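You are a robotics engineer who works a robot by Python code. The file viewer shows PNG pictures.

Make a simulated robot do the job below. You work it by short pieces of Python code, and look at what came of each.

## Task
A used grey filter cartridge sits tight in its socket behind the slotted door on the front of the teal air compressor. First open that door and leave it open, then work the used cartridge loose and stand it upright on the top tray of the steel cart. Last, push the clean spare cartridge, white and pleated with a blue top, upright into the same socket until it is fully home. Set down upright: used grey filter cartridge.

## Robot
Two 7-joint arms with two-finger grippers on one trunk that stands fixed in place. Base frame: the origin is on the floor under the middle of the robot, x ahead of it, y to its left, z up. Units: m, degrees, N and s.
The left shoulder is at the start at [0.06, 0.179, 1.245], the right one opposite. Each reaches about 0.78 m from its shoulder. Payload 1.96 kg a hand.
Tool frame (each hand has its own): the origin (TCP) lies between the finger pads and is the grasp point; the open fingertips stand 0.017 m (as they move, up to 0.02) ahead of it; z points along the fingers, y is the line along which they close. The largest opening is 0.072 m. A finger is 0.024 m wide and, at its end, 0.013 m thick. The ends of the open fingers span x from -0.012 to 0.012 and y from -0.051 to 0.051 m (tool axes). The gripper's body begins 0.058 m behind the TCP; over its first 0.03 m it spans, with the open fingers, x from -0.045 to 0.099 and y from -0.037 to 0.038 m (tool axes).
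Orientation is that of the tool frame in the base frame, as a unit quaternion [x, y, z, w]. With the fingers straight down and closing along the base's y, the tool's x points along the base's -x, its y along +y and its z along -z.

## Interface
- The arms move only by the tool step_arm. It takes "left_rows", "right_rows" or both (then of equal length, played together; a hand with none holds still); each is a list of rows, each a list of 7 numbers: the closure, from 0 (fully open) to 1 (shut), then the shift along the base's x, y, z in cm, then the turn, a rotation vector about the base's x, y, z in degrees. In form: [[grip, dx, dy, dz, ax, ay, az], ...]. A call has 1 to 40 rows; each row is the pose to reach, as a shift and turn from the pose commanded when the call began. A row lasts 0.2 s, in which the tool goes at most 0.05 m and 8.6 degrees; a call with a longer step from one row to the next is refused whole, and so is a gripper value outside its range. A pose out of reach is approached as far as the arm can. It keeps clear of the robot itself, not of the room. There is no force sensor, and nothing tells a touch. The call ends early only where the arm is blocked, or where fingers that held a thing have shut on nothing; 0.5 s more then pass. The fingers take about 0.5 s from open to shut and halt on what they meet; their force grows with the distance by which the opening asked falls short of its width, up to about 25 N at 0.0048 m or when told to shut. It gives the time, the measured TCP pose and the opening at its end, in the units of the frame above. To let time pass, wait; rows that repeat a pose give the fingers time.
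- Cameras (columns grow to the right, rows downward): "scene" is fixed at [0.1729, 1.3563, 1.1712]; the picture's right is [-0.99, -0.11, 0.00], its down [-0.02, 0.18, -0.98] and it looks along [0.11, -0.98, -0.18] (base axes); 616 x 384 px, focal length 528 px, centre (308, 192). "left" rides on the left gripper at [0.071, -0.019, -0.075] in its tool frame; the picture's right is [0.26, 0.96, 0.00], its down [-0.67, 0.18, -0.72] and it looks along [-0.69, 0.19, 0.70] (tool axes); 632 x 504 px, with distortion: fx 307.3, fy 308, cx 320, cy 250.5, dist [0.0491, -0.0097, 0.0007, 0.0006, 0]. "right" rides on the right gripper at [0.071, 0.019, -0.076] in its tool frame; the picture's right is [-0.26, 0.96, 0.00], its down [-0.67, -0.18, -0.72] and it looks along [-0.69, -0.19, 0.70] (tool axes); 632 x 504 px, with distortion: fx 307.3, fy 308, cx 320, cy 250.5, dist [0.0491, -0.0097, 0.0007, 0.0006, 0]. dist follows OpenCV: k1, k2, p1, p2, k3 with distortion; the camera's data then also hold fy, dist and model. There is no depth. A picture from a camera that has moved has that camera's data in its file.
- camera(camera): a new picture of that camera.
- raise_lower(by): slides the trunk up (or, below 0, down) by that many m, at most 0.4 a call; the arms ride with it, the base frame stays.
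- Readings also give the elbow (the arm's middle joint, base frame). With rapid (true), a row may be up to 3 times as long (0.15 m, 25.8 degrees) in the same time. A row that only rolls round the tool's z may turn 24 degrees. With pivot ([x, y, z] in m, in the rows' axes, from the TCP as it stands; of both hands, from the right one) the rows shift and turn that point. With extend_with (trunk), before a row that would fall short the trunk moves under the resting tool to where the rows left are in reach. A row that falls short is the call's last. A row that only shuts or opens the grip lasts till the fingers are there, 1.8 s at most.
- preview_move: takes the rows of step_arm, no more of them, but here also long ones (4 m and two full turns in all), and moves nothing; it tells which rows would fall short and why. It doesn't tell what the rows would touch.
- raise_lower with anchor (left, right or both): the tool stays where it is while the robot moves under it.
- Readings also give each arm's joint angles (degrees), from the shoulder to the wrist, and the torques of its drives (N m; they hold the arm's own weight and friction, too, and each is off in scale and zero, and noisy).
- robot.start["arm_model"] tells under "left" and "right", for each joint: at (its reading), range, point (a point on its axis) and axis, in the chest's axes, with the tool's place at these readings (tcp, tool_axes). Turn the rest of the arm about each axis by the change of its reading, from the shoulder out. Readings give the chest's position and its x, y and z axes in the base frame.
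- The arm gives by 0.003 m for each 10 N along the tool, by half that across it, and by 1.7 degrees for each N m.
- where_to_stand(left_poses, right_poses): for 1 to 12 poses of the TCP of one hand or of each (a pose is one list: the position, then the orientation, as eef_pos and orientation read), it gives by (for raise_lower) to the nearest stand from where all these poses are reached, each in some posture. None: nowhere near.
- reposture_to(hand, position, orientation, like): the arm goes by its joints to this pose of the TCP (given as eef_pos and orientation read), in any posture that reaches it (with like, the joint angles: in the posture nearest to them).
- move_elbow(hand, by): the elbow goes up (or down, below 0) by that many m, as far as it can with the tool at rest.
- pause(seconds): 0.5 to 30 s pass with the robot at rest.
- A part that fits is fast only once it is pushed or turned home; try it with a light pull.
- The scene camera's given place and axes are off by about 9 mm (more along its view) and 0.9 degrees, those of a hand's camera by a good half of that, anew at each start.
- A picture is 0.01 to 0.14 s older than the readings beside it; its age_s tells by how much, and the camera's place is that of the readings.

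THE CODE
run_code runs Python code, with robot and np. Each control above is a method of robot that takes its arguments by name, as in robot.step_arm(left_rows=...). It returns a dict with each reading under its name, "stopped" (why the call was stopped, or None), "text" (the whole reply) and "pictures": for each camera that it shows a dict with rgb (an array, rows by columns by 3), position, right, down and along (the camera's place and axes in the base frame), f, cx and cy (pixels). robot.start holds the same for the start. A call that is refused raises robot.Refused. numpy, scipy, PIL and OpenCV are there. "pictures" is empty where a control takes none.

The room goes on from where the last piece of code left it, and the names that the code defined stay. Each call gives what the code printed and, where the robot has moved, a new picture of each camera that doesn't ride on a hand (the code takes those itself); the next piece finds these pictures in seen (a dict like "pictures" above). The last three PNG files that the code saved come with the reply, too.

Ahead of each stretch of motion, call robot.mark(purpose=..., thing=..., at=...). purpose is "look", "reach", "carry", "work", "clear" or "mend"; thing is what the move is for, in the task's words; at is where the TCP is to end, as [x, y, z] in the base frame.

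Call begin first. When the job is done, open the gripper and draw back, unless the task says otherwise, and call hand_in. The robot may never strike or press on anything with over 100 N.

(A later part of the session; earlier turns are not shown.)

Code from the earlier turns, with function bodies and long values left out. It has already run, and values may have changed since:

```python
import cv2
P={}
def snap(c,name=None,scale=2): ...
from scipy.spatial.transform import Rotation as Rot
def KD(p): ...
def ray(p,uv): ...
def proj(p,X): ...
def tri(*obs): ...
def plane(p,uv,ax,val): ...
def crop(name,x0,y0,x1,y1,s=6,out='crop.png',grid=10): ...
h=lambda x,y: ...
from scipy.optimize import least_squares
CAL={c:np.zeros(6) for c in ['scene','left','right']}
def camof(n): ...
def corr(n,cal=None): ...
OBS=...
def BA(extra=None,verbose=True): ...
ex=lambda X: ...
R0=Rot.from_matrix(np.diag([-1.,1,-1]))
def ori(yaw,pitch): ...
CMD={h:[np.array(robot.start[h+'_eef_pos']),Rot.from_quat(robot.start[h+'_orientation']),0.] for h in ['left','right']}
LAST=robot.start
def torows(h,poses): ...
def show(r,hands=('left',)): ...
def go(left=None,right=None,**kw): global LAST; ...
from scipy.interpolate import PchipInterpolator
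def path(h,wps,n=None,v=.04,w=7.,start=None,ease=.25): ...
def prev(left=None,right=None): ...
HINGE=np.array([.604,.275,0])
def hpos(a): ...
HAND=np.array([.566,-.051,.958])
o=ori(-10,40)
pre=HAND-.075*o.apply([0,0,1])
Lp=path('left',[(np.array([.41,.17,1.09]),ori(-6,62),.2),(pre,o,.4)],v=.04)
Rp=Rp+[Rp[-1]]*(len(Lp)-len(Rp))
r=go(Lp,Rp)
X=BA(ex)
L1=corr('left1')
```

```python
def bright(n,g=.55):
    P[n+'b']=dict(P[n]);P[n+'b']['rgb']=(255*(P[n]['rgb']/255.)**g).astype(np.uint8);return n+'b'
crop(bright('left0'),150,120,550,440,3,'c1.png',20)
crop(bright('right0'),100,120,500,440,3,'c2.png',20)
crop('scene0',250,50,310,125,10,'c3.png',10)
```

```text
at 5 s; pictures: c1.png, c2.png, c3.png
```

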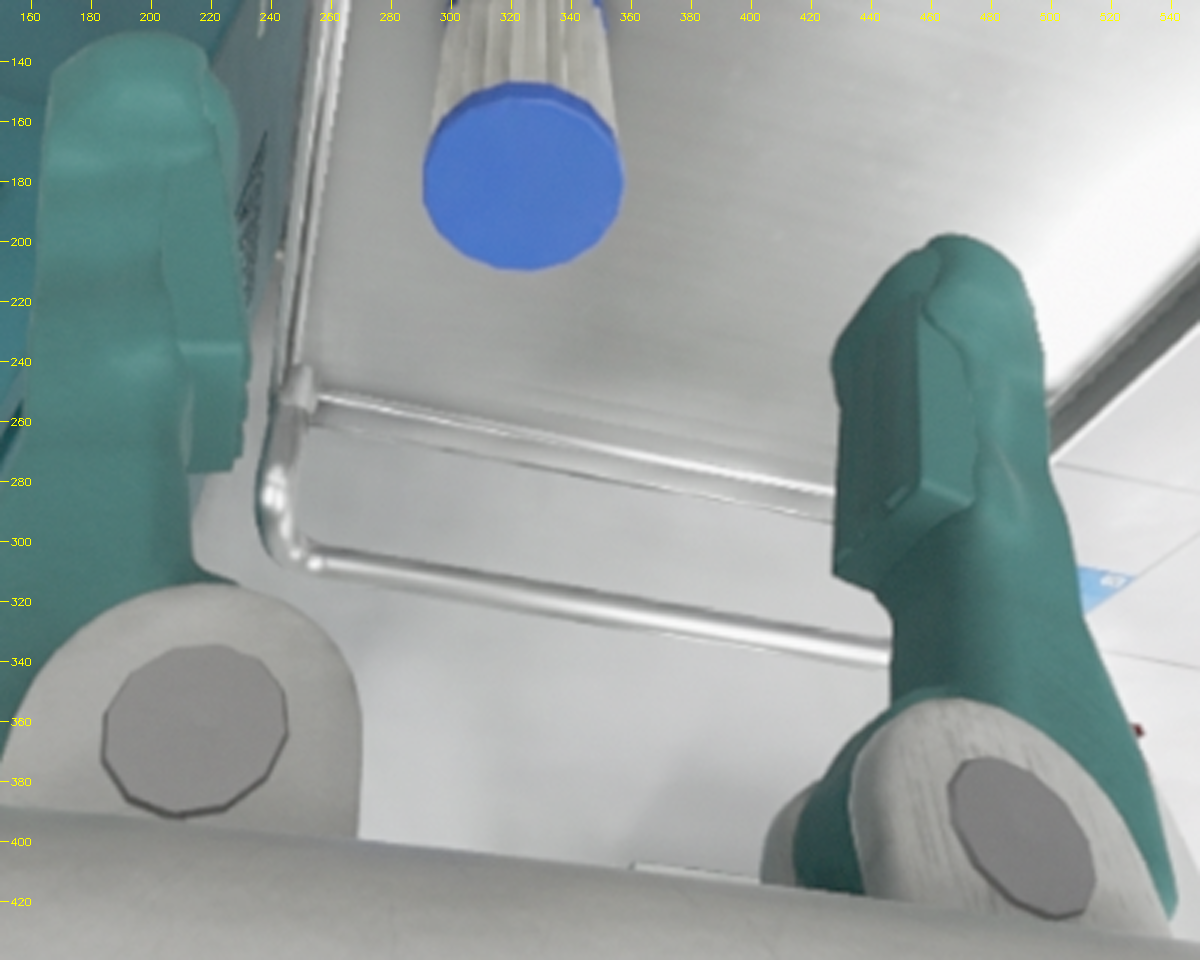

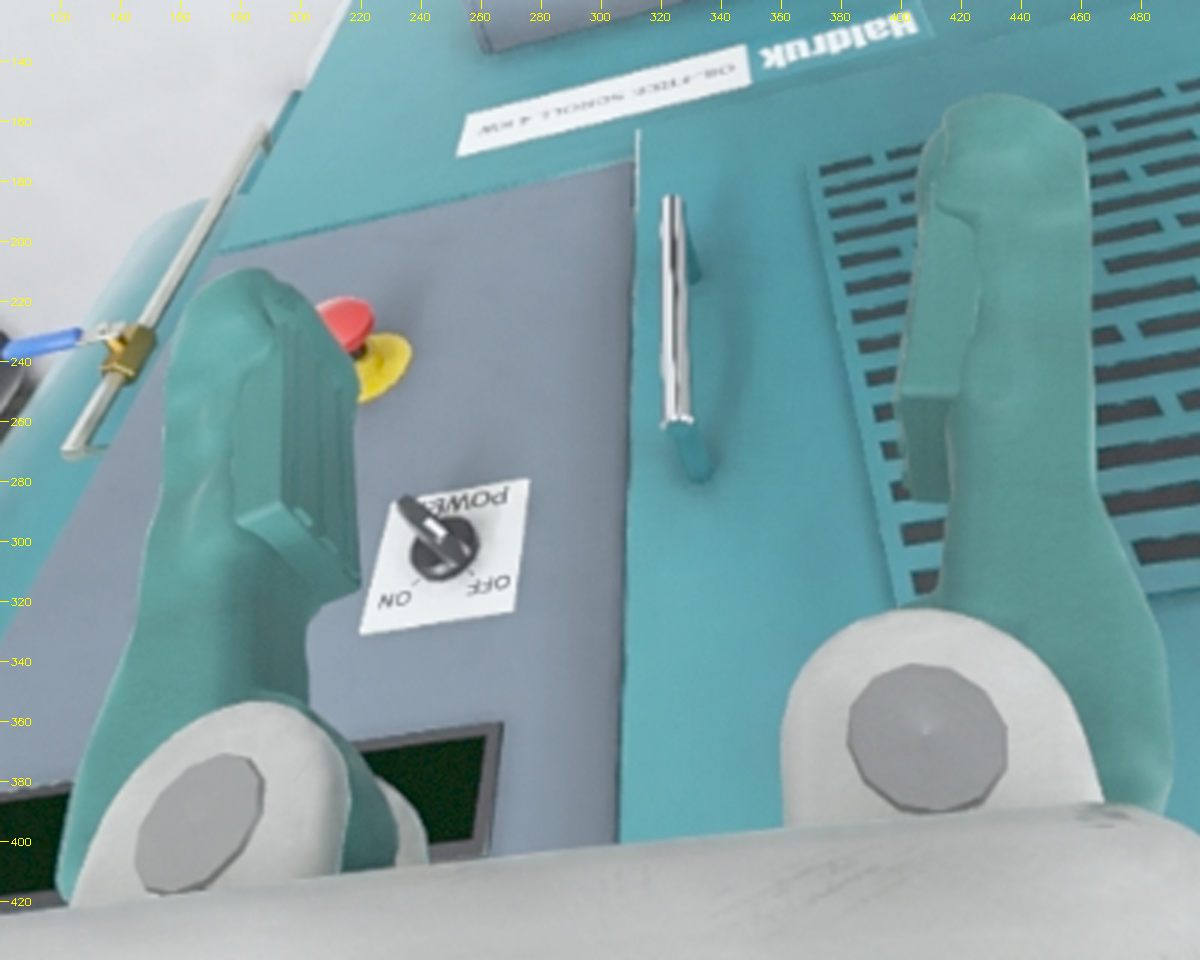

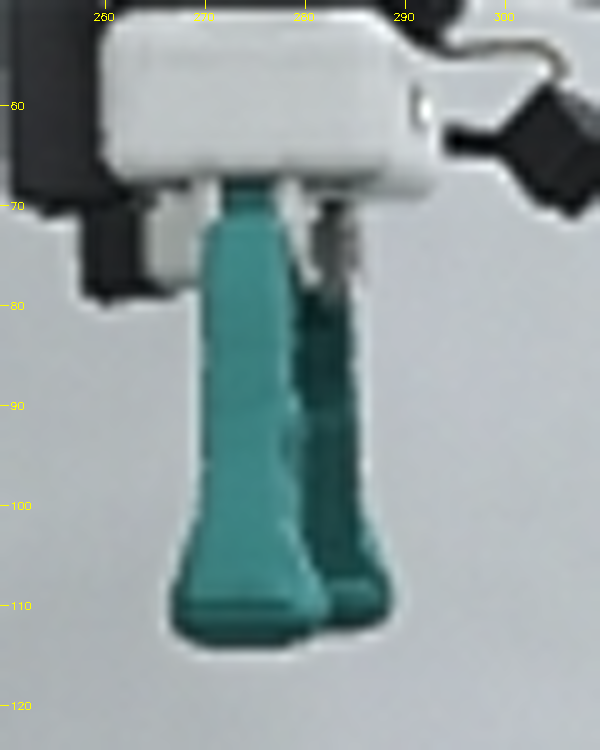

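```python
def tocam(n,hand,r):
    p=dict(P[n]);R=Rot.from_quat(r[hand+'_orientation']).inv()
    p['position']=R.apply(p['position']-np.array(r[hand+'_eef_pos']))
    for k in ['right','down','along']: p[k]=R.apply(p[k])
    return p
P['leftT']=tocam('left0','left',robot.start);P['rightT']=tocam('right0','right',robot.start)
print(P['leftT']['position'],P['rightT']['position'])
for n,a,b in [('pv-',(215,362.5),(166.5,394)),('pv+',(490.5,398.5),(409,365)),('hn-',(231.5,235.5),(194,288)),('hn+',(456.5,281.5),(399.5,250.5)),('ho-',(209,236),(178.5,293.5)),('ho+',(473.5,286.5),(418,250.5)),('hf-',(227,276),(219.5,315)),('hf+',(428,310),(403,286))]:
    OBS[n]=[('leftT',a),('rightT',b)]
tipw=np.array(robot.start['left_eef_pos'])+Rot.from_quat(robot.start['left_orientation']).apply([0,.043,.017])
OBS['tip']=[('scene0',(274.3,113.8)),('left0',(455,212))]
WEAK={('tip','left0'):30}
def BA(extra=None,verbose=True):
    names=list(OBS);cams=list(CAL)
    X0=[tri(*[(corr(p),uv) for p,uv in OBS[n]])[0] for n in names]
    x0=np.concatenate([np.concatenate([CAL[c] for c in cams])]+X0)
    def f(x):
        cal={c:x[6*i:6*i+6] for i,c in enumerate(cams)}
        X=dict(zip(names,x[18:].reshape(-1,3)));r=[];cp={}
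        for n in names:
            for pn,uv in OBS[n]:
                if pn not in cp: cp[pn]=corr(pn,cal)
                r+=list((proj(cp[pn],X[n])[0]-uv)/WEAK.get((n,pn),0.8))
        for c in cams:
            s=1 if c=='scene' else .55
            r+=list(cal[c][:3]/(np.array([.005,.005,.008])*s))+list(cal[c][3:]/np.radians(.6*s))
        if extra: r+=list(extra(X))
        return np.array(r)
    s=least_squares(f,x0,x_scale=0.01)
    for i,c in enumerate(cams): CAL[c]=s.x[6*i:6*i+6]
    X=dict(zip(names,s.x[18:].reshape(-1,3)))
    for c in cams: print(c,CAL[c][:3]*1000,np.degrees(CAL[c][3:]))
    print('cost',s.cost)
    k=0
    for n in names:
        m=2*len(OBS[n])
        if verbose is True or n in verbose: print(n,X[n],np.round(s.fun[k:k+m]*.8,1))
        k+=m
    return X
def ex2(X):
    r=ex(X)
    for n in ['pv','hn','ho','hf']: r+=list((X[n+'+']-X[n+'-']*[1,-1,1])/.0003)
    r+=[(X['hn+'][0]+X['hf+'][0])/.0007]
    r+=list((X['tip']-tipw)/[.001,.004,.001])
    return r
X=BA(ex2)
```

```text
[ 0.0707 -0.0186 -0.0748] [ 0.0706  0.0196 -0.0771]
scene [-4.4842  3.1656  4.6984] [0.1154 0.6564 0.2994]
left [-5.373   3.7462  6.8815] [-0.39   -0.7744 -0.5663]
right [ 5.7719 -0.4169  0.9416] [0.1798 0.2928 0.2111]
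cost 27.46587538865873
hinge_top [0.6048 0.2727 1.1103] [0.  0.2 0.2 0.4]
hinge_bot [0.6066 0.2718 1.0719] [ 0.  -0.2 -0.2 -0.4]
blue [0.426  0.4583 0.9692] [-0.   0.2  0.4  0.2]
lab1 [0.6245 0.1102 0.6674] [-0.9  0.2  0.9 -0. ]
lab2 [0.623  0.1095 0.6196] [-0.   0.2 -0.1 -0.2]
lab3 [ 0.6247 -0.0043  0.668 ] [ 0.2  0.1  0.6 -0.4 -0.8 -0.1]
lab4 [ 0.6219 -0.0046  0.6202] [ 0.  -0.  -0.  -0.1  0.   0.1]
slot_b [0.601  0.2154 0.8169] [-0.  -0.3 -0.1  0.3]
slot_b2 [0.5995 0.1883 0.8266] [-0.   0.2 -0.1 -0.1]
slot_b3 [0.6009 0.1827 0.8169] [-0.  0. -0. -0.]
slot_5 [0.6007 0.2159 0.8914] [-0.   0.1 -0.  -0.1]
slot_5b [0.6003 0.1887 0.8997] [-0.   0.3 -0.1 -0.3]
slot_t [0.6012 0.2151 1.0669] [ 0.3 -0.2  0.2 -0.8]
door_c [0.607  0.2734 1.1567] [-0.  -0.2 -0.2 -0.7]
foot [0.6227 0.2729 0.079 ] [-0.1 -0.   0.3 -0.3 -0.1  0.3]
boxc [0.6267 0.1033 0.5164] [-0.   0.2 -0.1 -0.2]
h_top [ 0.5652 -0.0449  1.0068] [-0.3  0.1 -0.1  0.2  0.1  0. ]
h_s1 [ 0.6017 -0.0443  0.9998] [0.3 0.2 0.6 0.3]
h_s2 [ 0.6016 -0.044   0.8803] [ 0.1  0.5  0.5  0.1 -0.2 -0.3]
estop [ 0.588  -0.2199  0.8729] [-0.2 -0.1 -0.  -0.1]
pw1 [ 0.6236 -0.1913  0.9666] [-0.3 -0.4  0.4  0.2  0.6  0.6]
pw2 [ 0.6245 -0.1262  0.9666] [ 0.1  0.4 -0.5  0.1  0.  -0.7]
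pw3 [ 0.6254 -0.1922  1.0321] [-0.1 -0.1  0.1  0.2  0.1 -0.1]
pw4 [ 0.6259 -0.1262  1.0332] [ 0.   0.2 -0.  -0.2]
foot2 [ 0.6189 -0.3683  0.0818] [ 0.   0.6  0.  -0.6]
door_br [ 0.6018 -0.0736  0.7318] [-0.  -0.1  0.   0.1]
boxd [ 0.6207 -0.2039  0.5251] [ 0.   0.5 -0.  -0.5]
pv- [ 0.0088 -0.0262 -0.0504] [-0.2 -0.   0.   0.1]
pv+ [ 0.0088  0.0263 -0.0505] [ 0.  -0.2 -0.2  0.1]
hn- [ 0.0078 -0.03   -0.0198] [-0.3  0.5  0.1 -0.2]
hn+ [ 0.0076  0.0301 -0.02  ] [ 0.2 -0.6 -0.2  0.2]
ho- [ 0.0078 -0.0347 -0.0211] [ 0.2 -0.2  0.1  0.4]
ho+ [ 0.0077  0.0346 -0.0211] [-0.   0.3  0.1 -0.4]
hf- [-0.0076 -0.0301 -0.0198] [ 0.5 -0.2 -0.2  0.4]
hf+ [-0.0076  0.0299 -0.0199] [-0.3  0.5  0.3 -0.6]
tip [0.324  0.4773 1.1362] [-1.   0.7 -0.3  0.2]
at 5 s; pictures: none, as the robot has not moved
```

```python
HINGE=np.array([.605,.2735,0]);HAND=np.array([.565,-.0447,.960])
robot.mark(purpose='reach',thing='slotted door handle',at=list(map(float,HAND)))
Lp=path('left',[(HAND,o,.45)],n=4)+[(HAND,o,1.)]
r=go(Lp)
snap('left','left2');snap('right','right2');
P['scene2']=robot.camera(camera='scene')['pictures']['scene'];crop('scene2',180,110,300,220,8,'c1.png')
```

```text
t 6.4 stopped None
left [ 0.5649 -0.0438  0.9598] err mm [-0.1  0.9 -0.2] rot [ 0.1405 -0.1086  0.4514] w 0.012
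  q [-23.9, 59.7, 5.8, 96.0, 34.4, -30.1, -23.4] tau [-2.07, -15.3, 1.86, -3.88, -0.39, -0.72, -0.08] elbow [0.2909, 0.077, 1.3503] chest [0.0016, -0.0001, 1.2449]
at 6 s; pictures: scene, left2.png, right2.png, c1.png
```

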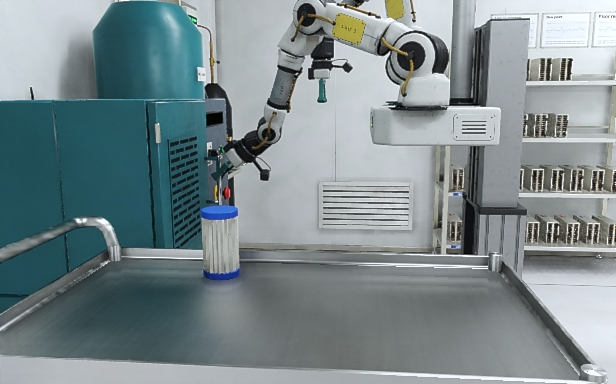

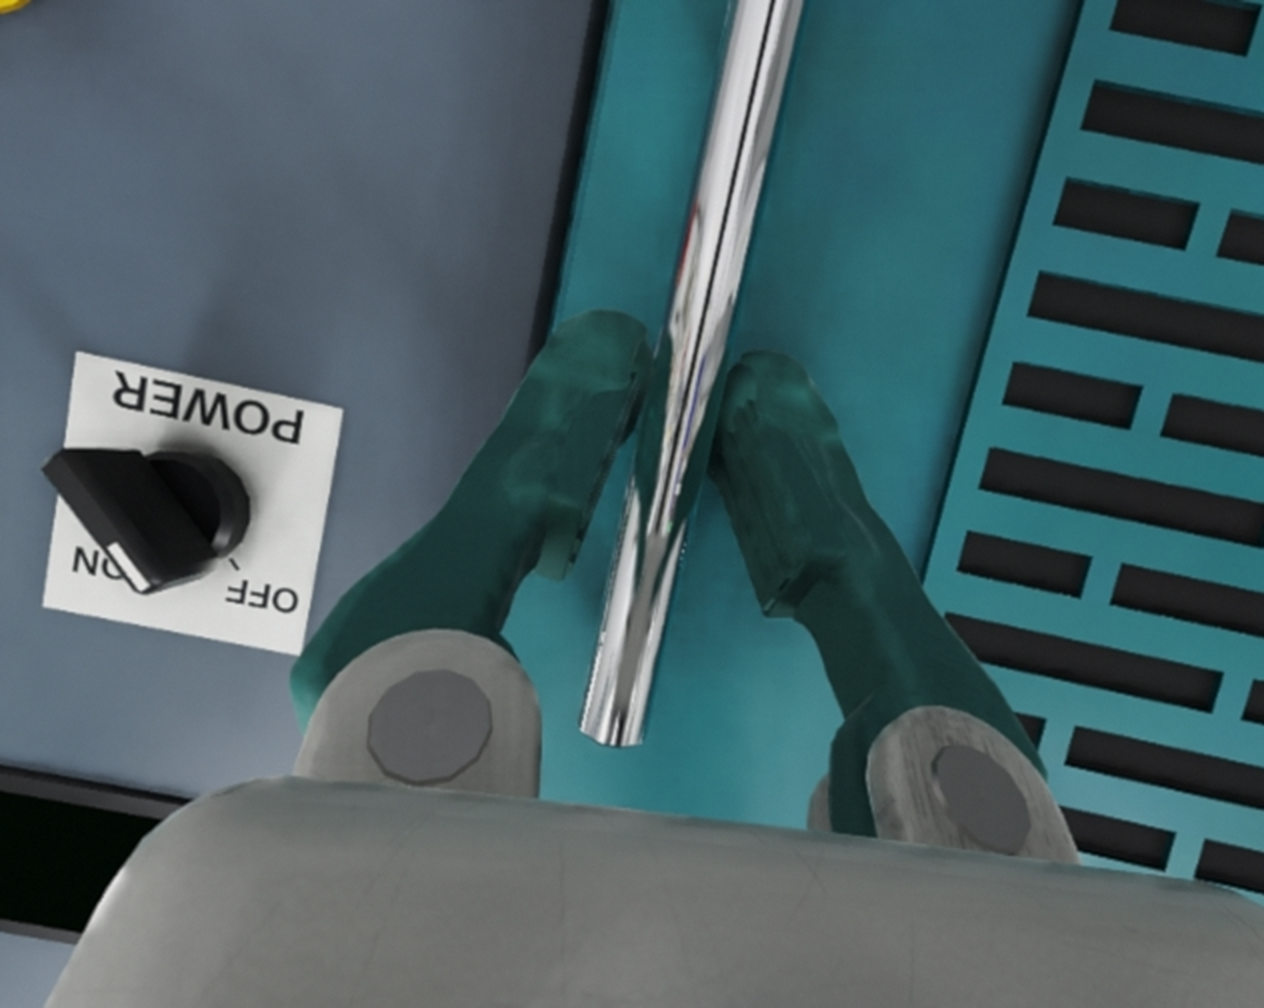

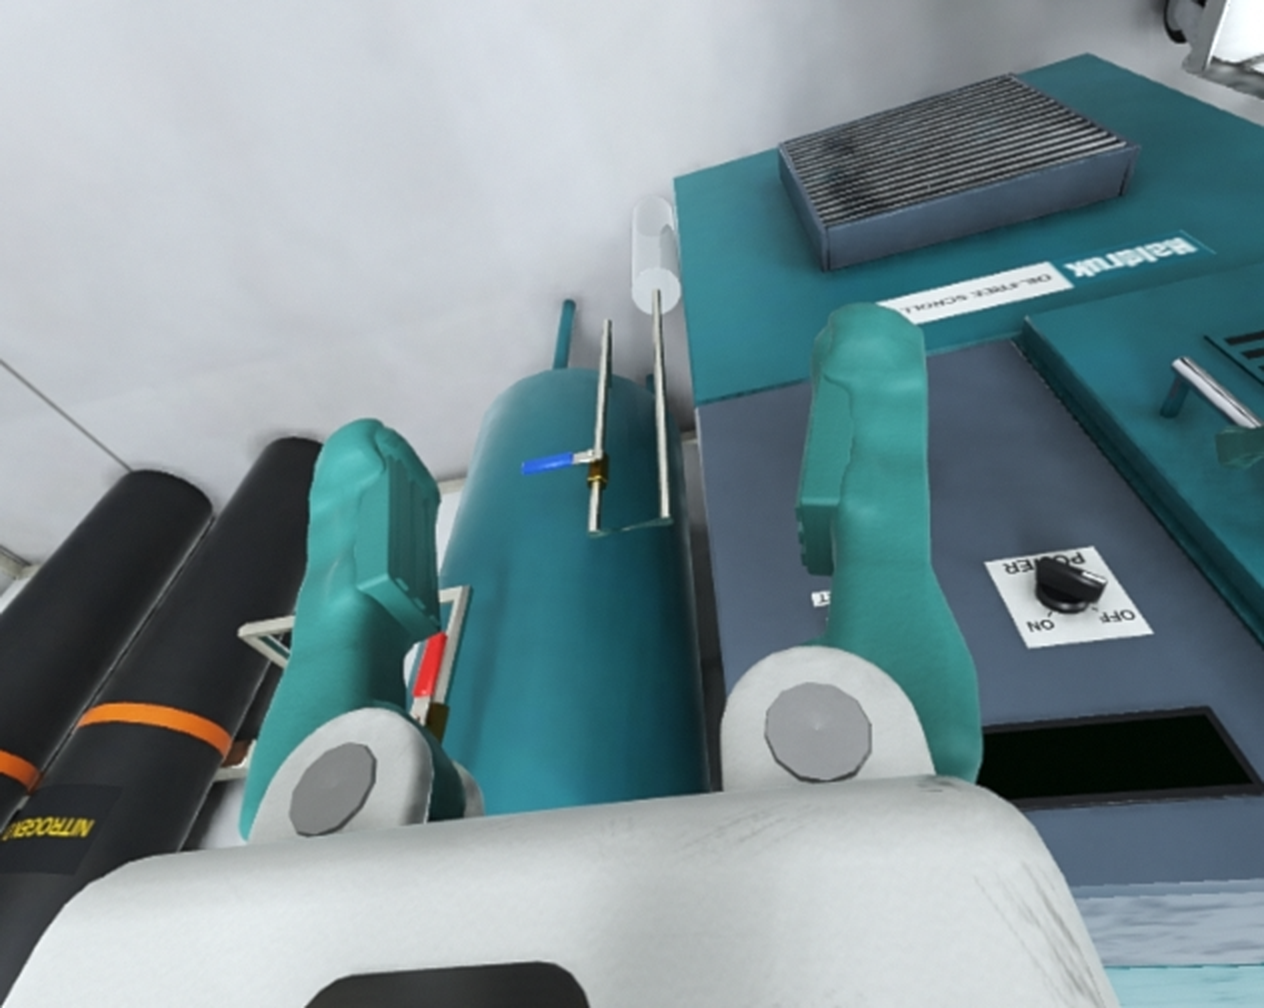

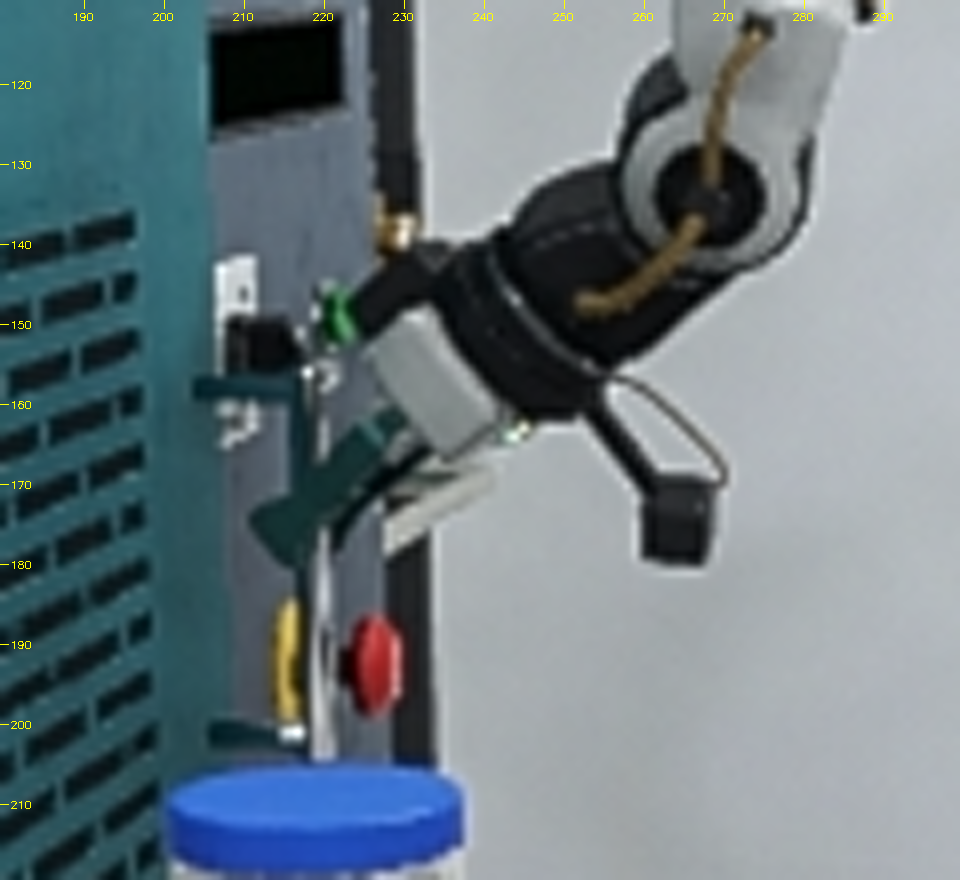

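```python
HAND=np.array([.565,-.0438,.960])
dp=lambda a:(hpos(a),ori(-10-a*70/90,40),1.)
prev([dp(a) for a in range(5,96,5)])
robot.mark(purpose='work',thing='slotted door',at=list(map(float,hpos(92))))
r=go([dp(a) for a in [.7,2,4,7,11,15,20,25,30,35]])
snap('left','left3',1);snap('right','right3',1);
```

```text
every row is in reach
t 8.9 stopped None
left [0.3896 0.0367 0.9618] err mm [-0.6381  0.1739  1.8   ] rot [-0.2419 -0.1861  0.3545] w 0.0117
  q [-3.5, 49.5, 8.9, 138.5, -20.1, -54.6, -11.6] tau [-1.28, -9.78, 2.91, 0.33, -0.94, -0.88, -0.07] elbow [0.2868, 0.1601, 1.3951] chest [0.0018, 0.0005, 1.2457]
at 9 s; pictures: scene, left3.png, right3.png
```

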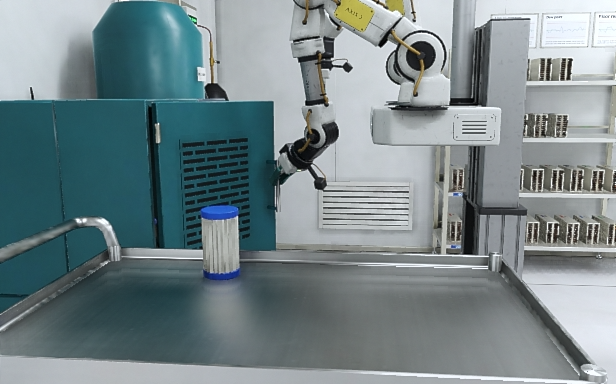

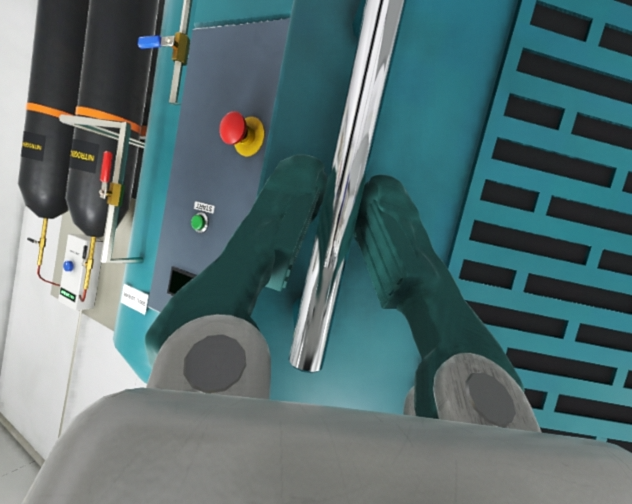

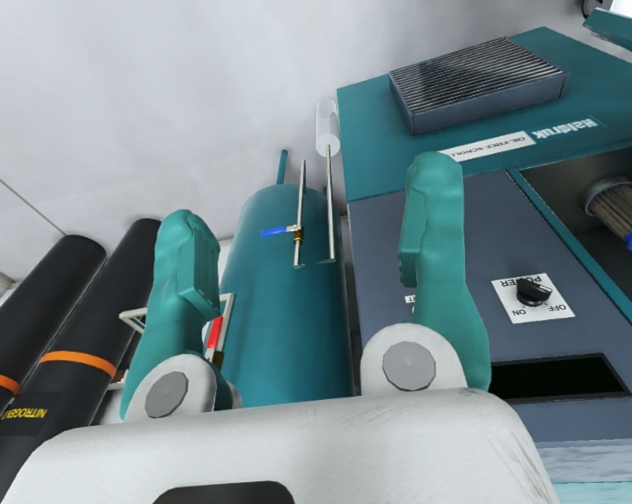

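```python
r=go([dp(a) for a in [38,42,47,52,57,62,67,72,77,81,85,88,90,91.3,92]])
snap('left','left4',1);snap('right','right4',2);
```

```text
t 12.3 stopped None
left [0.29   0.326  0.9611] err mm [0.7107 1.4508 1.1   ] rot [-0.1498 -0.0234 -0.0306] w 0.0113
  q [24.4, 61.7, -31.7, 110.3, -117.6, -80.0, -3.9] tau [-0.35, -10.36, -2.16, -0.85, -0.05, -0.34, 0.03] elbow [0.2824, 0.2969, 1.348] chest [0.0014, -0.0001, 1.2444]
at 12 s; pictures: scene, left4.png, right4.png
```

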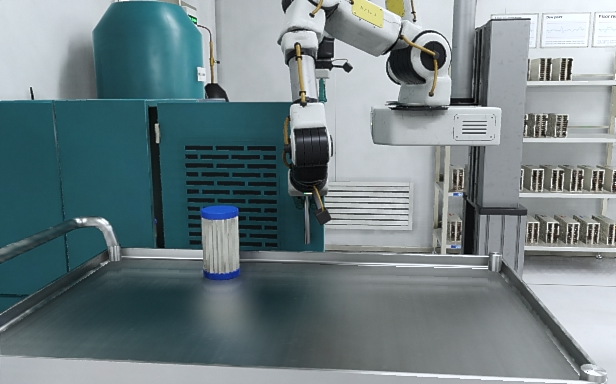

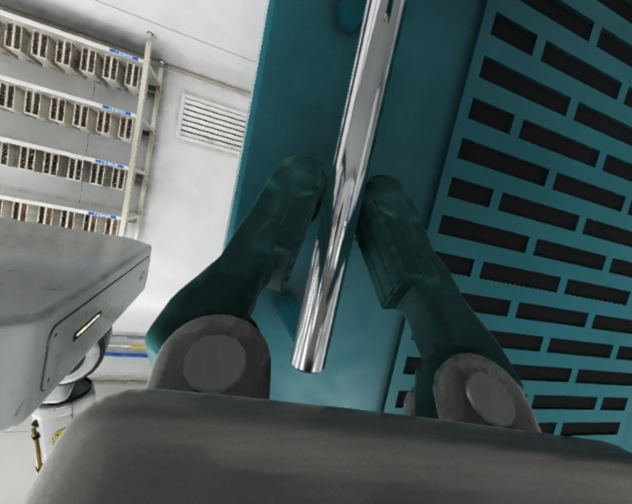

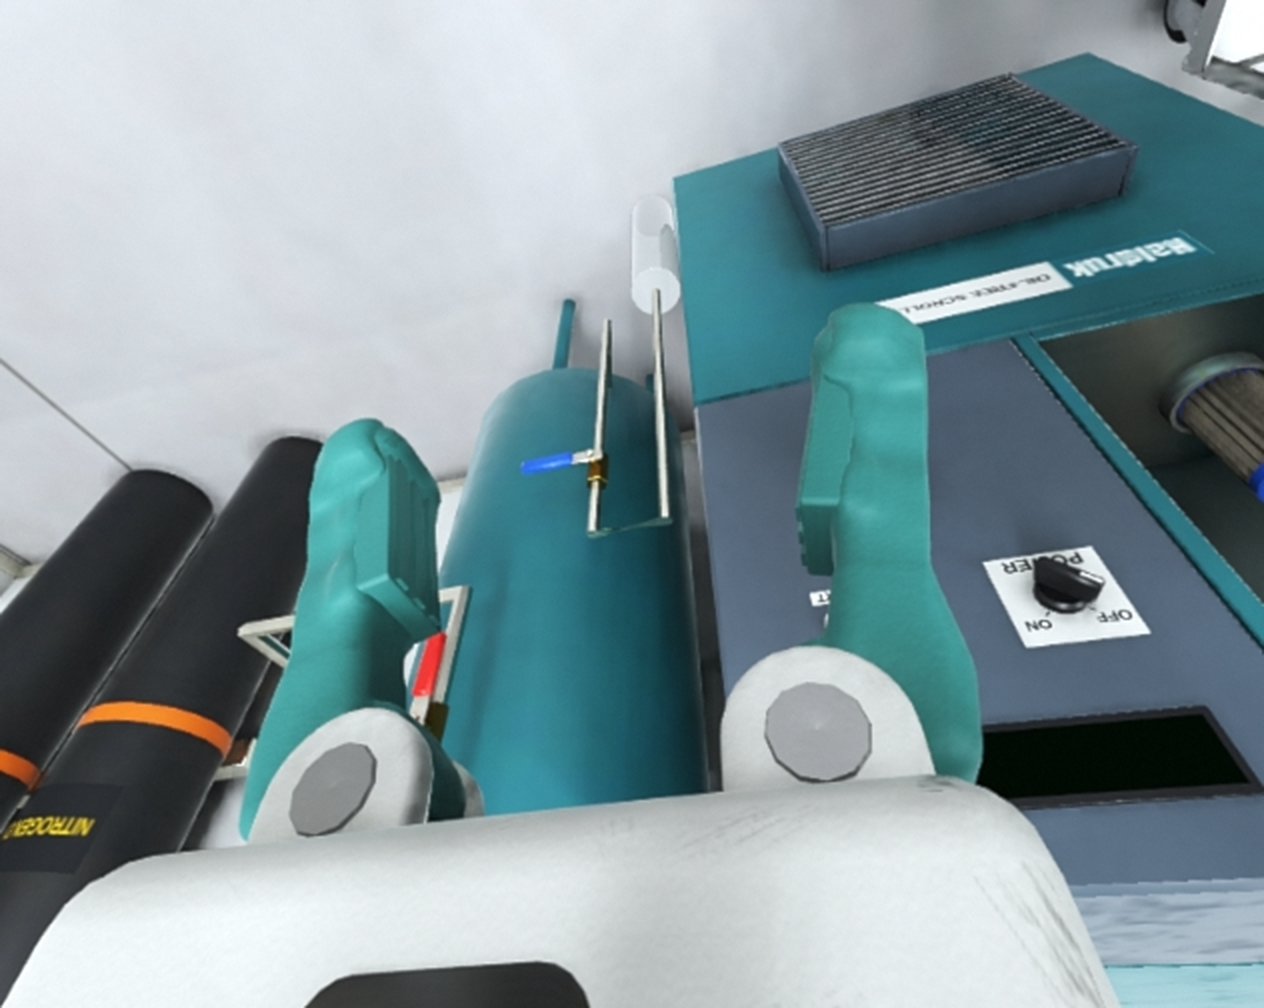

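```python
R4=corr('right4')
c=plane(R4,h(1040,342),0,.624);print('corner',c, plane(R4,h(1262,294),0,.624))
for z in [.75,.76,.77,.78,.79]: print(plane(R4,h(1218,402),2,z))
crop('right4',500,130,632,270,7,'c1.png')
def pose(p,r): return [float(v) for v in p]+[float(v) for v in r.as_quat()]
for pt in [15,25,35,45,60]:
    print(pt,robot.where_to_stand(left_poses=[pose([.73,.10,.84],ori(y,pt)) for y in (-20,10)])['text'])
```

```text
corner [ 0.624  -0.0645  0.743 ] [0.624  0.0993 0.7443]
[0.7339 0.1017 0.75  ]
[0.7238 0.0928 0.76  ]
[0.7136 0.0838 0.77  ]
[0.7035 0.0749 0.78  ]
[0.6934 0.0659 0.79  ]
15 by: -0.3
25 by: -0.3
35 by: -0.3
45 by: -0.3
60 by: None
at 12 s; pictures: scene, c1.png
```

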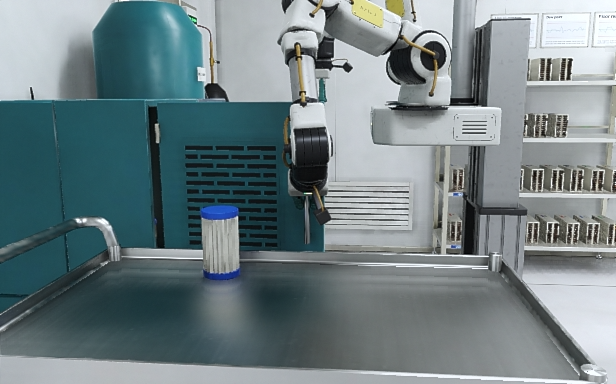

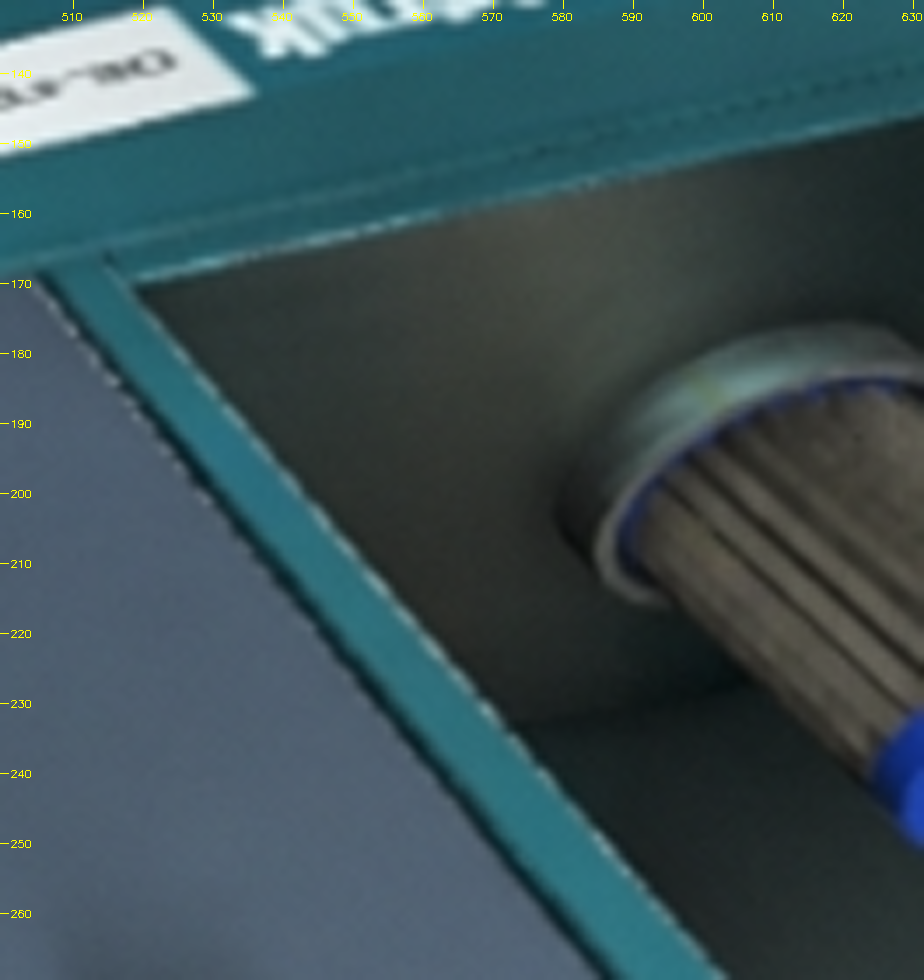

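```python
p0,o0,_=CMD['left']
B=(p0-.05*o0.apply([0,0,1]),o0,.35)
wps=[(np.array([.31,.39,1.12]),ori(-60,55),.2),(np.array([.38,.34,1.228]),ori(-30,60),.1),(np.array([.46,.19,1.228]),ori(-10,55),0),(np.array([.53,.10,1.12]),ori(0,50),0)]
L1=[(p0,o0,.45)]+path('left',[B],n=3,start=(p0,o0,.45))
L2=path('left',wps,start=B);print(len(L2))
pr=prev(L1+L2)
if pr.get('every row is in reach'):
    robot.mark(purpose='clear',thing='slotted door handle',at=list(map(float,B[0])))
    r=go(L1)
    if not r['stopped']:
        robot.mark(purpose='reach',thing='used grey filter cartridge',at=[.715,.10,.845])
        r=go(L2)
    snap('left','left5',2)
```

```text
21
left hand would fall short: row 24, 25 (row 24: joint 1, 2 at its end (1 is at the shoulder); short by 0.014 m and 1.0 degrees; another posture of the arm reaches the last pose; with extend_with the robot looks for a place from which the rows are in reach)
at 12 s; pictures: scene
```

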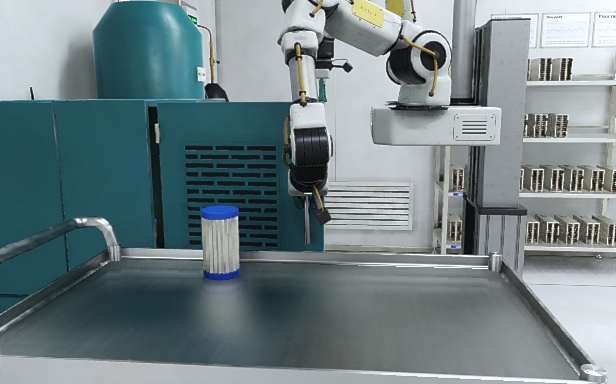

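```python
def j2est(p,r,zs=1.245):
    w=np.array(p)-.188*r.apply([0,0,1])-[.06,.179,zs];rr=np.hypot(w[0],w[1]);d=np.linalg.norm(w)
    return round(90-np.degrees(np.arctan2(w[2],rr))-np.degrees(np.arccos(np.clip((.272**2+d*d-.315**2)/(2*.272*d),-1,1))))
wps=[(np.array([.34,.40,1.11]),ori(-60,42),.2),(np.array([.46,.36,1.215]),ori(-32,42),.1),(np.array([.55,.19,1.215]),ori(-10,42),0),(np.array([.54,.10,1.11]),ori(0,48),0)]
L2=path('left',wps,start=B);print(len(L2))
for p,r_,g in L2: print(p,j2est(p,r_),p+r_.apply([.098,-.02,-.085]))
pr=prev(L1+L2)
```

```text
20
[0.2908 0.3738 1.0149] 55 [0.2443 0.495  0.9956]
[0.2996 0.3836 1.0376] 51 [0.2451 0.5016 1.0194]
[0.3103 0.3917 1.0606] 47 [0.2474 0.5056 1.0434]
[0.3231 0.3975 1.084 ] 44 [0.2515 0.5062 1.0676]
[0.3383 0.4    1.1076] 40 [0.2576 0.5022 1.0916]
[0.3582 0.3982 1.1337] 36 [0.2679 0.4921 1.1178]
[0.3848 0.3921 1.1636] 31 [0.2846 0.4755 1.1477]
[0.4151 0.382  1.1919] 27 [0.3059 0.4532 1.1759]
[0.4446 0.3689 1.2112] 24 [0.3282 0.4274 1.1952]
[0.4691 0.3529 1.215 ] 22 [0.3475 0.3997 1.199 ]
[0.4937 0.3243 1.215 ] 21 [0.3685 0.3602 1.199 ]
[0.5171 0.2869 1.215 ] 19 [0.3894 0.3124 1.1989]
[0.5357 0.2476 1.215 ] 19 [0.4065 0.2639 1.1989]
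[0.5471 0.2126 1.215 ] 18 [0.4171 0.2208 1.1989]
[0.55   0.1856 1.2147] 18 [0.4197 0.1871 1.1988]
[0.5498 0.1639 1.2047] 19 [0.4194 0.1597 1.1902]
[0.549  0.145  1.1854] 21 [0.4186 0.1359 1.1734]
[0.5472 0.1284 1.1615] 24 [0.417  0.1151 1.1525]
[0.5443 0.1135 1.1358] 28 [0.4143 0.0967 1.1301]
[0.54 0.1  1.11] 32 [0.4103 0.08   1.1076]
every row is in reach
at 12 s; pictures: scene
```

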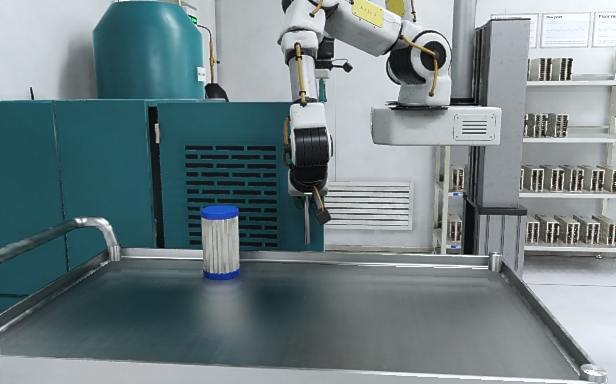

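```python
robot.mark(purpose='clear',thing='slotted door handle',at=list(map(float,B[0])))
r=go(L1)
if not r['stopped']:
    robot.mark(purpose='reach',thing='used grey filter cartridge',at=[.715,.10,.845])
    r=go(L2)
snap('left','left5',1)
if not r['stopped']:
    r=robot.raise_lower(by=-.17);CMD['left'][0][2]-=.17;CMD['right'][0][2]-=.17;show(r,['left','right']);LAST=r
    snap('left','left6',2);snap('right','right6',1)
```

```text
t 14.8 stopped None
left [0.2825 0.3606 0.9926] err mm [-1.1646 -1.8362  0.4606] rot [-0.2702  0.1444  0.1578] w 0.0462
  q [26.5, 59.0, -35.8, 107.2, -122.4, -85.4, -1.8] tau [-0.6, -12.03, -2.82, -1.32, -0.1, -0.8, -0.07] elbow [0.2693, 0.3039, 1.3611] chest [0.0017, 0.0002, 1.2442]
t 19.8 stopped None
left [0.5405 0.0981 1.111 ] err mm [ 0.5 -1.9  1. ] rot [ 0.     -0.3467  0.    ] w 0.0704
  q [-49.4, 30.7, -41.3, 118.2, -60.4, -7.6, 82.3] tau [-0.28, -9.72, -2.65, -4.6, 0.09, -0.18, -0.07] elbow [0.1834, 0.0725, 1.4666] chest [0.0004, -0.0015, 1.2438]
t 22.4 stopped None
left [0.5389 0.0982 0.9408] err mm [-1.1 -1.8  0.8] rot [ 0.0659 -0.3467  0.1481] w 0.0704
  q [-49.1, 30.3, -41.0, 118.4, -60.0, -7.3, 81.7] tau [-0.78, -9.53, -2.7, -4.74, 0.09, -0.2, -0.09] elbow [0.1815, 0.074, 1.2951] chest [0.0016, -0.0005, 1.0737]
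right [ 0.3079 -0.361   0.9935] err mm [-2.1 -1.   3.5] rot [0.1146 0.1146 0.1146] w 0.0719
  q [12.7, 0.7, -23.5, 126.7, 0.3, 52.7, -36.5] tau [-0.92, -6.12, -0.34, -4.64, 0.11, -0.16, -0.09] elbow [0.0914, -0.2025, 1.343] chest [0.0016, -0.0005, 1.0737]
at 22 s; pictures: scene, left5.png, left6.png, right6.png
```

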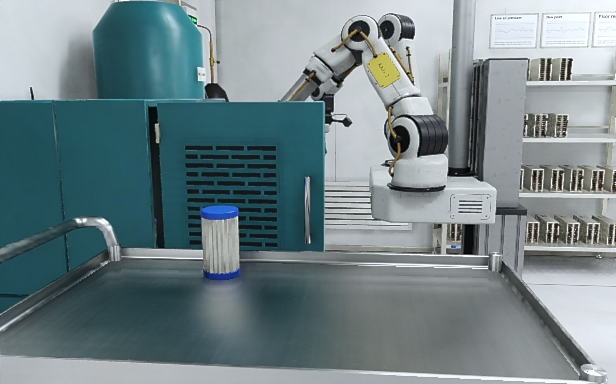

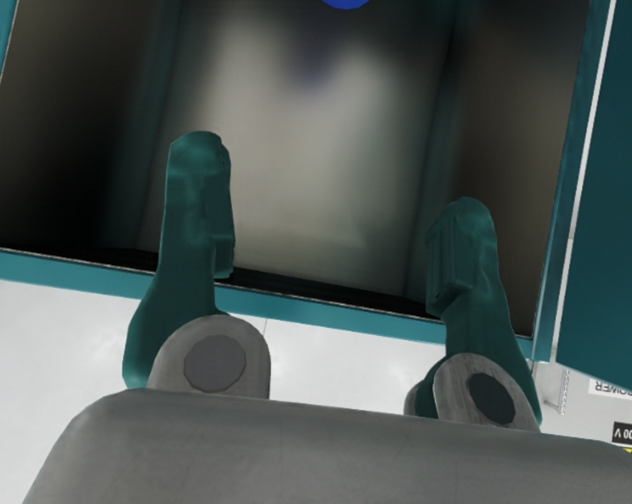

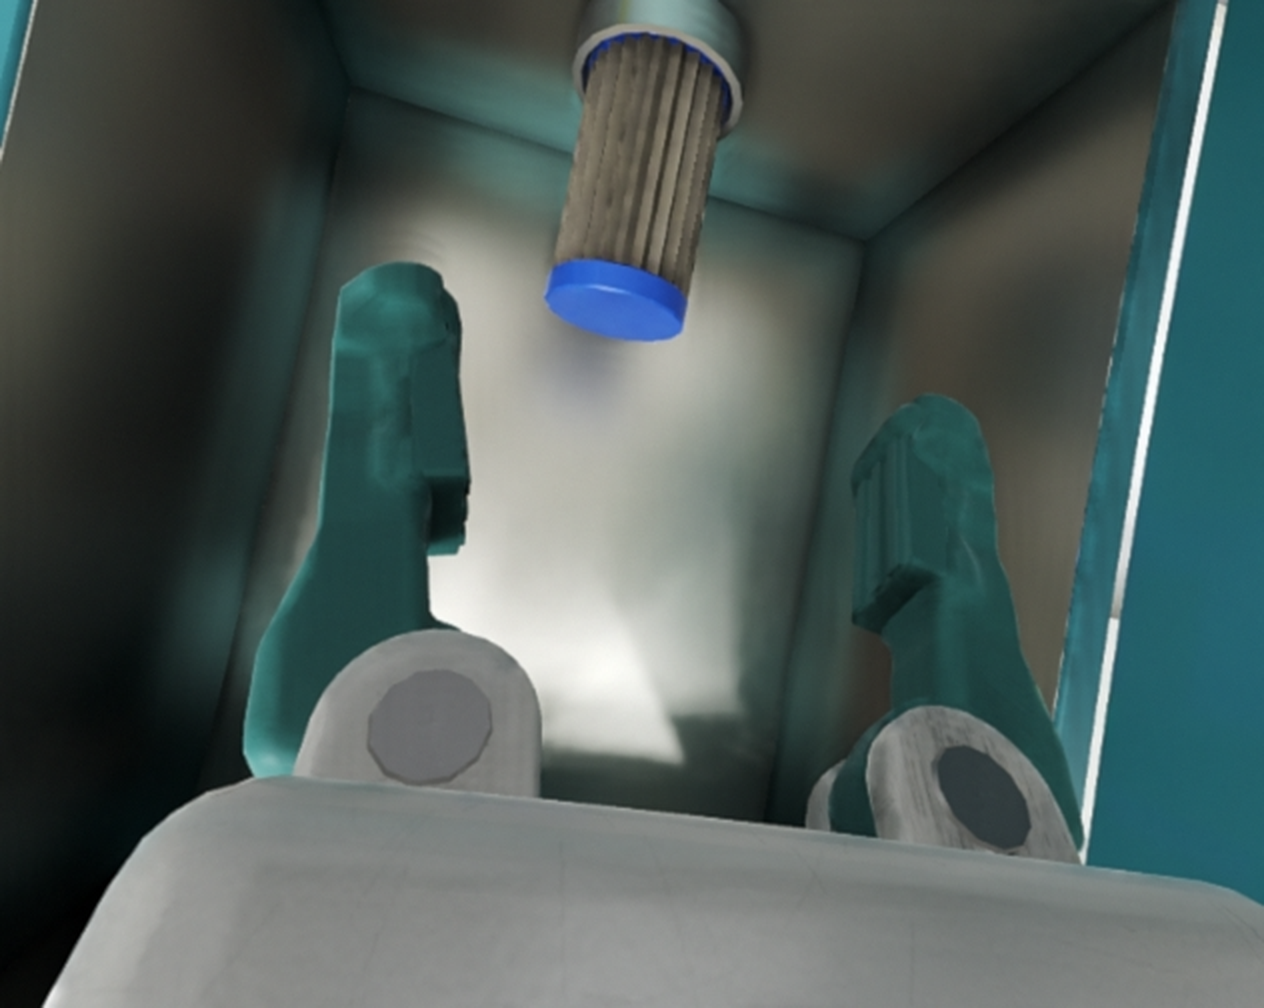

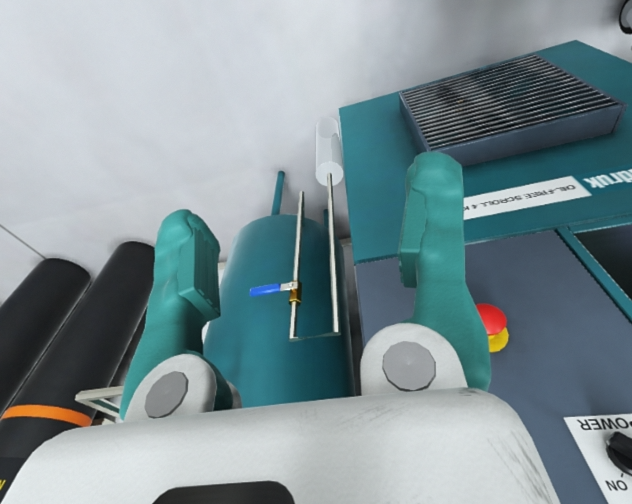

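```python
from scipy.spatial import ConvexHull
def blueedge(n,box,thr=None):
    x0,y0,x1,y1=box;s=4
    im=P[n]['rgb'][y0:y1,x0:x1].astype(np.float32)
    b=im[...,2]-.5*(im[...,0]+im[...,1]);b=cv2.resize(b,None,fx=s,fy=s,interpolation=cv2.INTER_CUBIC)
    thr=thr or .5*np.median(b[b>.5*np.percentile(b,99)])
    cs,_=cv2.findContours((b>thr).astype(np.uint8),cv2.RETR_EXTERNAL,cv2.CHAIN_APPROX_NONE)
    c=max(cs,key=cv2.contourArea)[:,0]
    k=(c[:,0]>2)&(c[:,1]>2)&(c[:,0]<b.shape[1]-3)&(c[:,1]<b.shape[0]-3)
    return ((c[k]+.5)/s-.5+[x0,y0])[::6]
TH=np.linspace(0,2*np.pi,90,endpoint=False)
def circ(c,r,R=None):
    C=np.stack([r*np.cos(TH),r*np.sin(TH),0*TH],1)
    return (R.apply(C) if R is not None else C)+c
def hull_d(p,Xs,pts):
    e=ConvexHull(proj(p,Xs)).equations
    return (pts@e[:,:2].T+e[:,2]).max(1)
def capfit(E,x0,fix={}):
    def f(x):
        Xs=np.r_[circ(x[:3],x[3]),circ(x[:3]-[0,0,x[4]],x[3])]
        return np.concatenate([hull_d(corr(n),Xs,e) for n,e in E.items()]+[[(x[k]-v)*1e5 for k,v in fix.items()]])
    s=least_squares(f,x0,x_scale=.01,loss='soft_l1',diff_step=1e-4);print('fit',s.x,'rms',np.sqrt(np.mean(s.fun**2)));return s.x
EU={'left6':blueedge('left6',(265,120,352,178)),'left5':blueedge('left5',(310,0,380,20))}
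U=capfit(EU,[.715,.1,.87,.033,.012])
ES={'left0':blueedge('left0',(285,142,365,215)),'scene0':blueedge('scene0',(209,200,245,224))}
SP=capfit(ES,[.426,.458,.969,.033,.012])
print('right4 cap', proj(corr('right4'),np.r_[circ(U[:3],U[3]),circ(U[:3]-[0,0,U[4]],U[3])]).min(0))
crop('left6',260,0,390,180,6,'c1.png')
L6=corr('left6')
for uv in [h(350,88),h(864,240),h(1175,3)]: print(plane(L6,uv,2,.744))
print(plane(corr('left5'),(300,296),0,.624))
```

```text
fit [0.7284 0.0977 0.8595 0.0319 0.0113] rms 0.351537136745999
fit [0.4282 0.4589 0.9701 0.0321 0.0106] rms 0.34306714124940885
right4 cap [622.6055 219.2162]
[ 0.8159 -0.0624  0.744 ]
[0.8137 0.2542 0.744 ]
[0.626  0.2582 0.744 ]
[0.624  0.1017 1.1442]
at 22 s; pictures: c1.png
```

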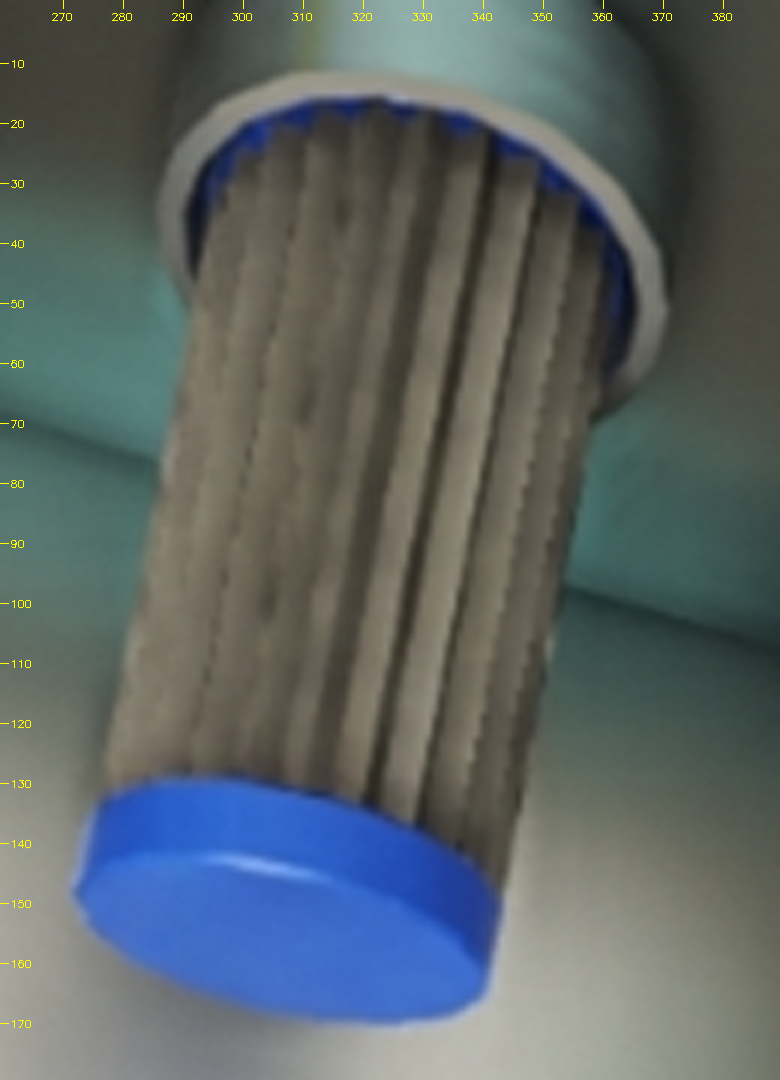

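```python
out=np.array([(286,35),(290,24),(300,15.5),(315,11.5),(330,12.5),(345,18),(360,30),(368,42),(370.5,52),(367,62)])
inn=np.array([(290.5,38),(294,27),(303,19),(318,15.5),(333,18),(348,24),(360,35),(365.5,48),(364,59)])
s=least_squares(lambda x:np.r_[hull_d(L6,circ([U[0],x[0],x[1]],x[2]),out),hull_d(L6,circ([U[0],x[0],x[1]],x[3]),inn)],[.098,.76,.04,.035],x_scale=.01,diff_step=1e-4);print('socket y,z,ro,ri',s.x,np.abs(s.fun).max())
og=ori(0,20);G=np.array([U[0]-.004,U[1],U[2]-.028])
Lp=path('left',[(G-[.065,0,-.004],og,0)],v=.03,w=5)
pr=prev(Lp+[(G,og,0),(G,ori(15,20),0),(G,ori(-15,20),0),(G+[0,0,.05],og,0)])
if pr.get('every row is in reach'):
    r=go(Lp);snap('left','left7',2)
```

```text
socket y,z,ro,ri [0.0981 0.755  0.0395 0.0355] 0.8853179321777986
every row is in reach
at 22 s; pictures: scene
```

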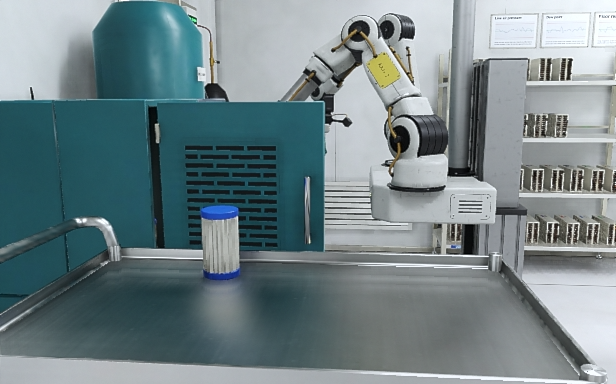

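```python
ok=lambda pr:pr['text'].strip().startswith('every row is in reach')
robot.mark(purpose='reach',thing='used grey filter cartridge',at=list(map(float,G)))
r=go(Lp);snap('left','left7',2)
```

```text
t 24.3 stopped None
left [0.6576 0.0962 0.8371] err mm [-1.7675 -1.5384  1.6044] rot [0.122  0.1098 0.2252] w 0.0704
  q [-56.9, 91.9, -62.2, 90.1, 8.9, -31.9, 69.1] tau [-0.11, -12.1, -7.71, -0.08, 0.46, -0.45, -0.09] elbow [0.233, -0.0308, 1.0512] chest [0.0017, -0.0007, 1.0746]
at 24 s; pictures: scene, left7.png
```

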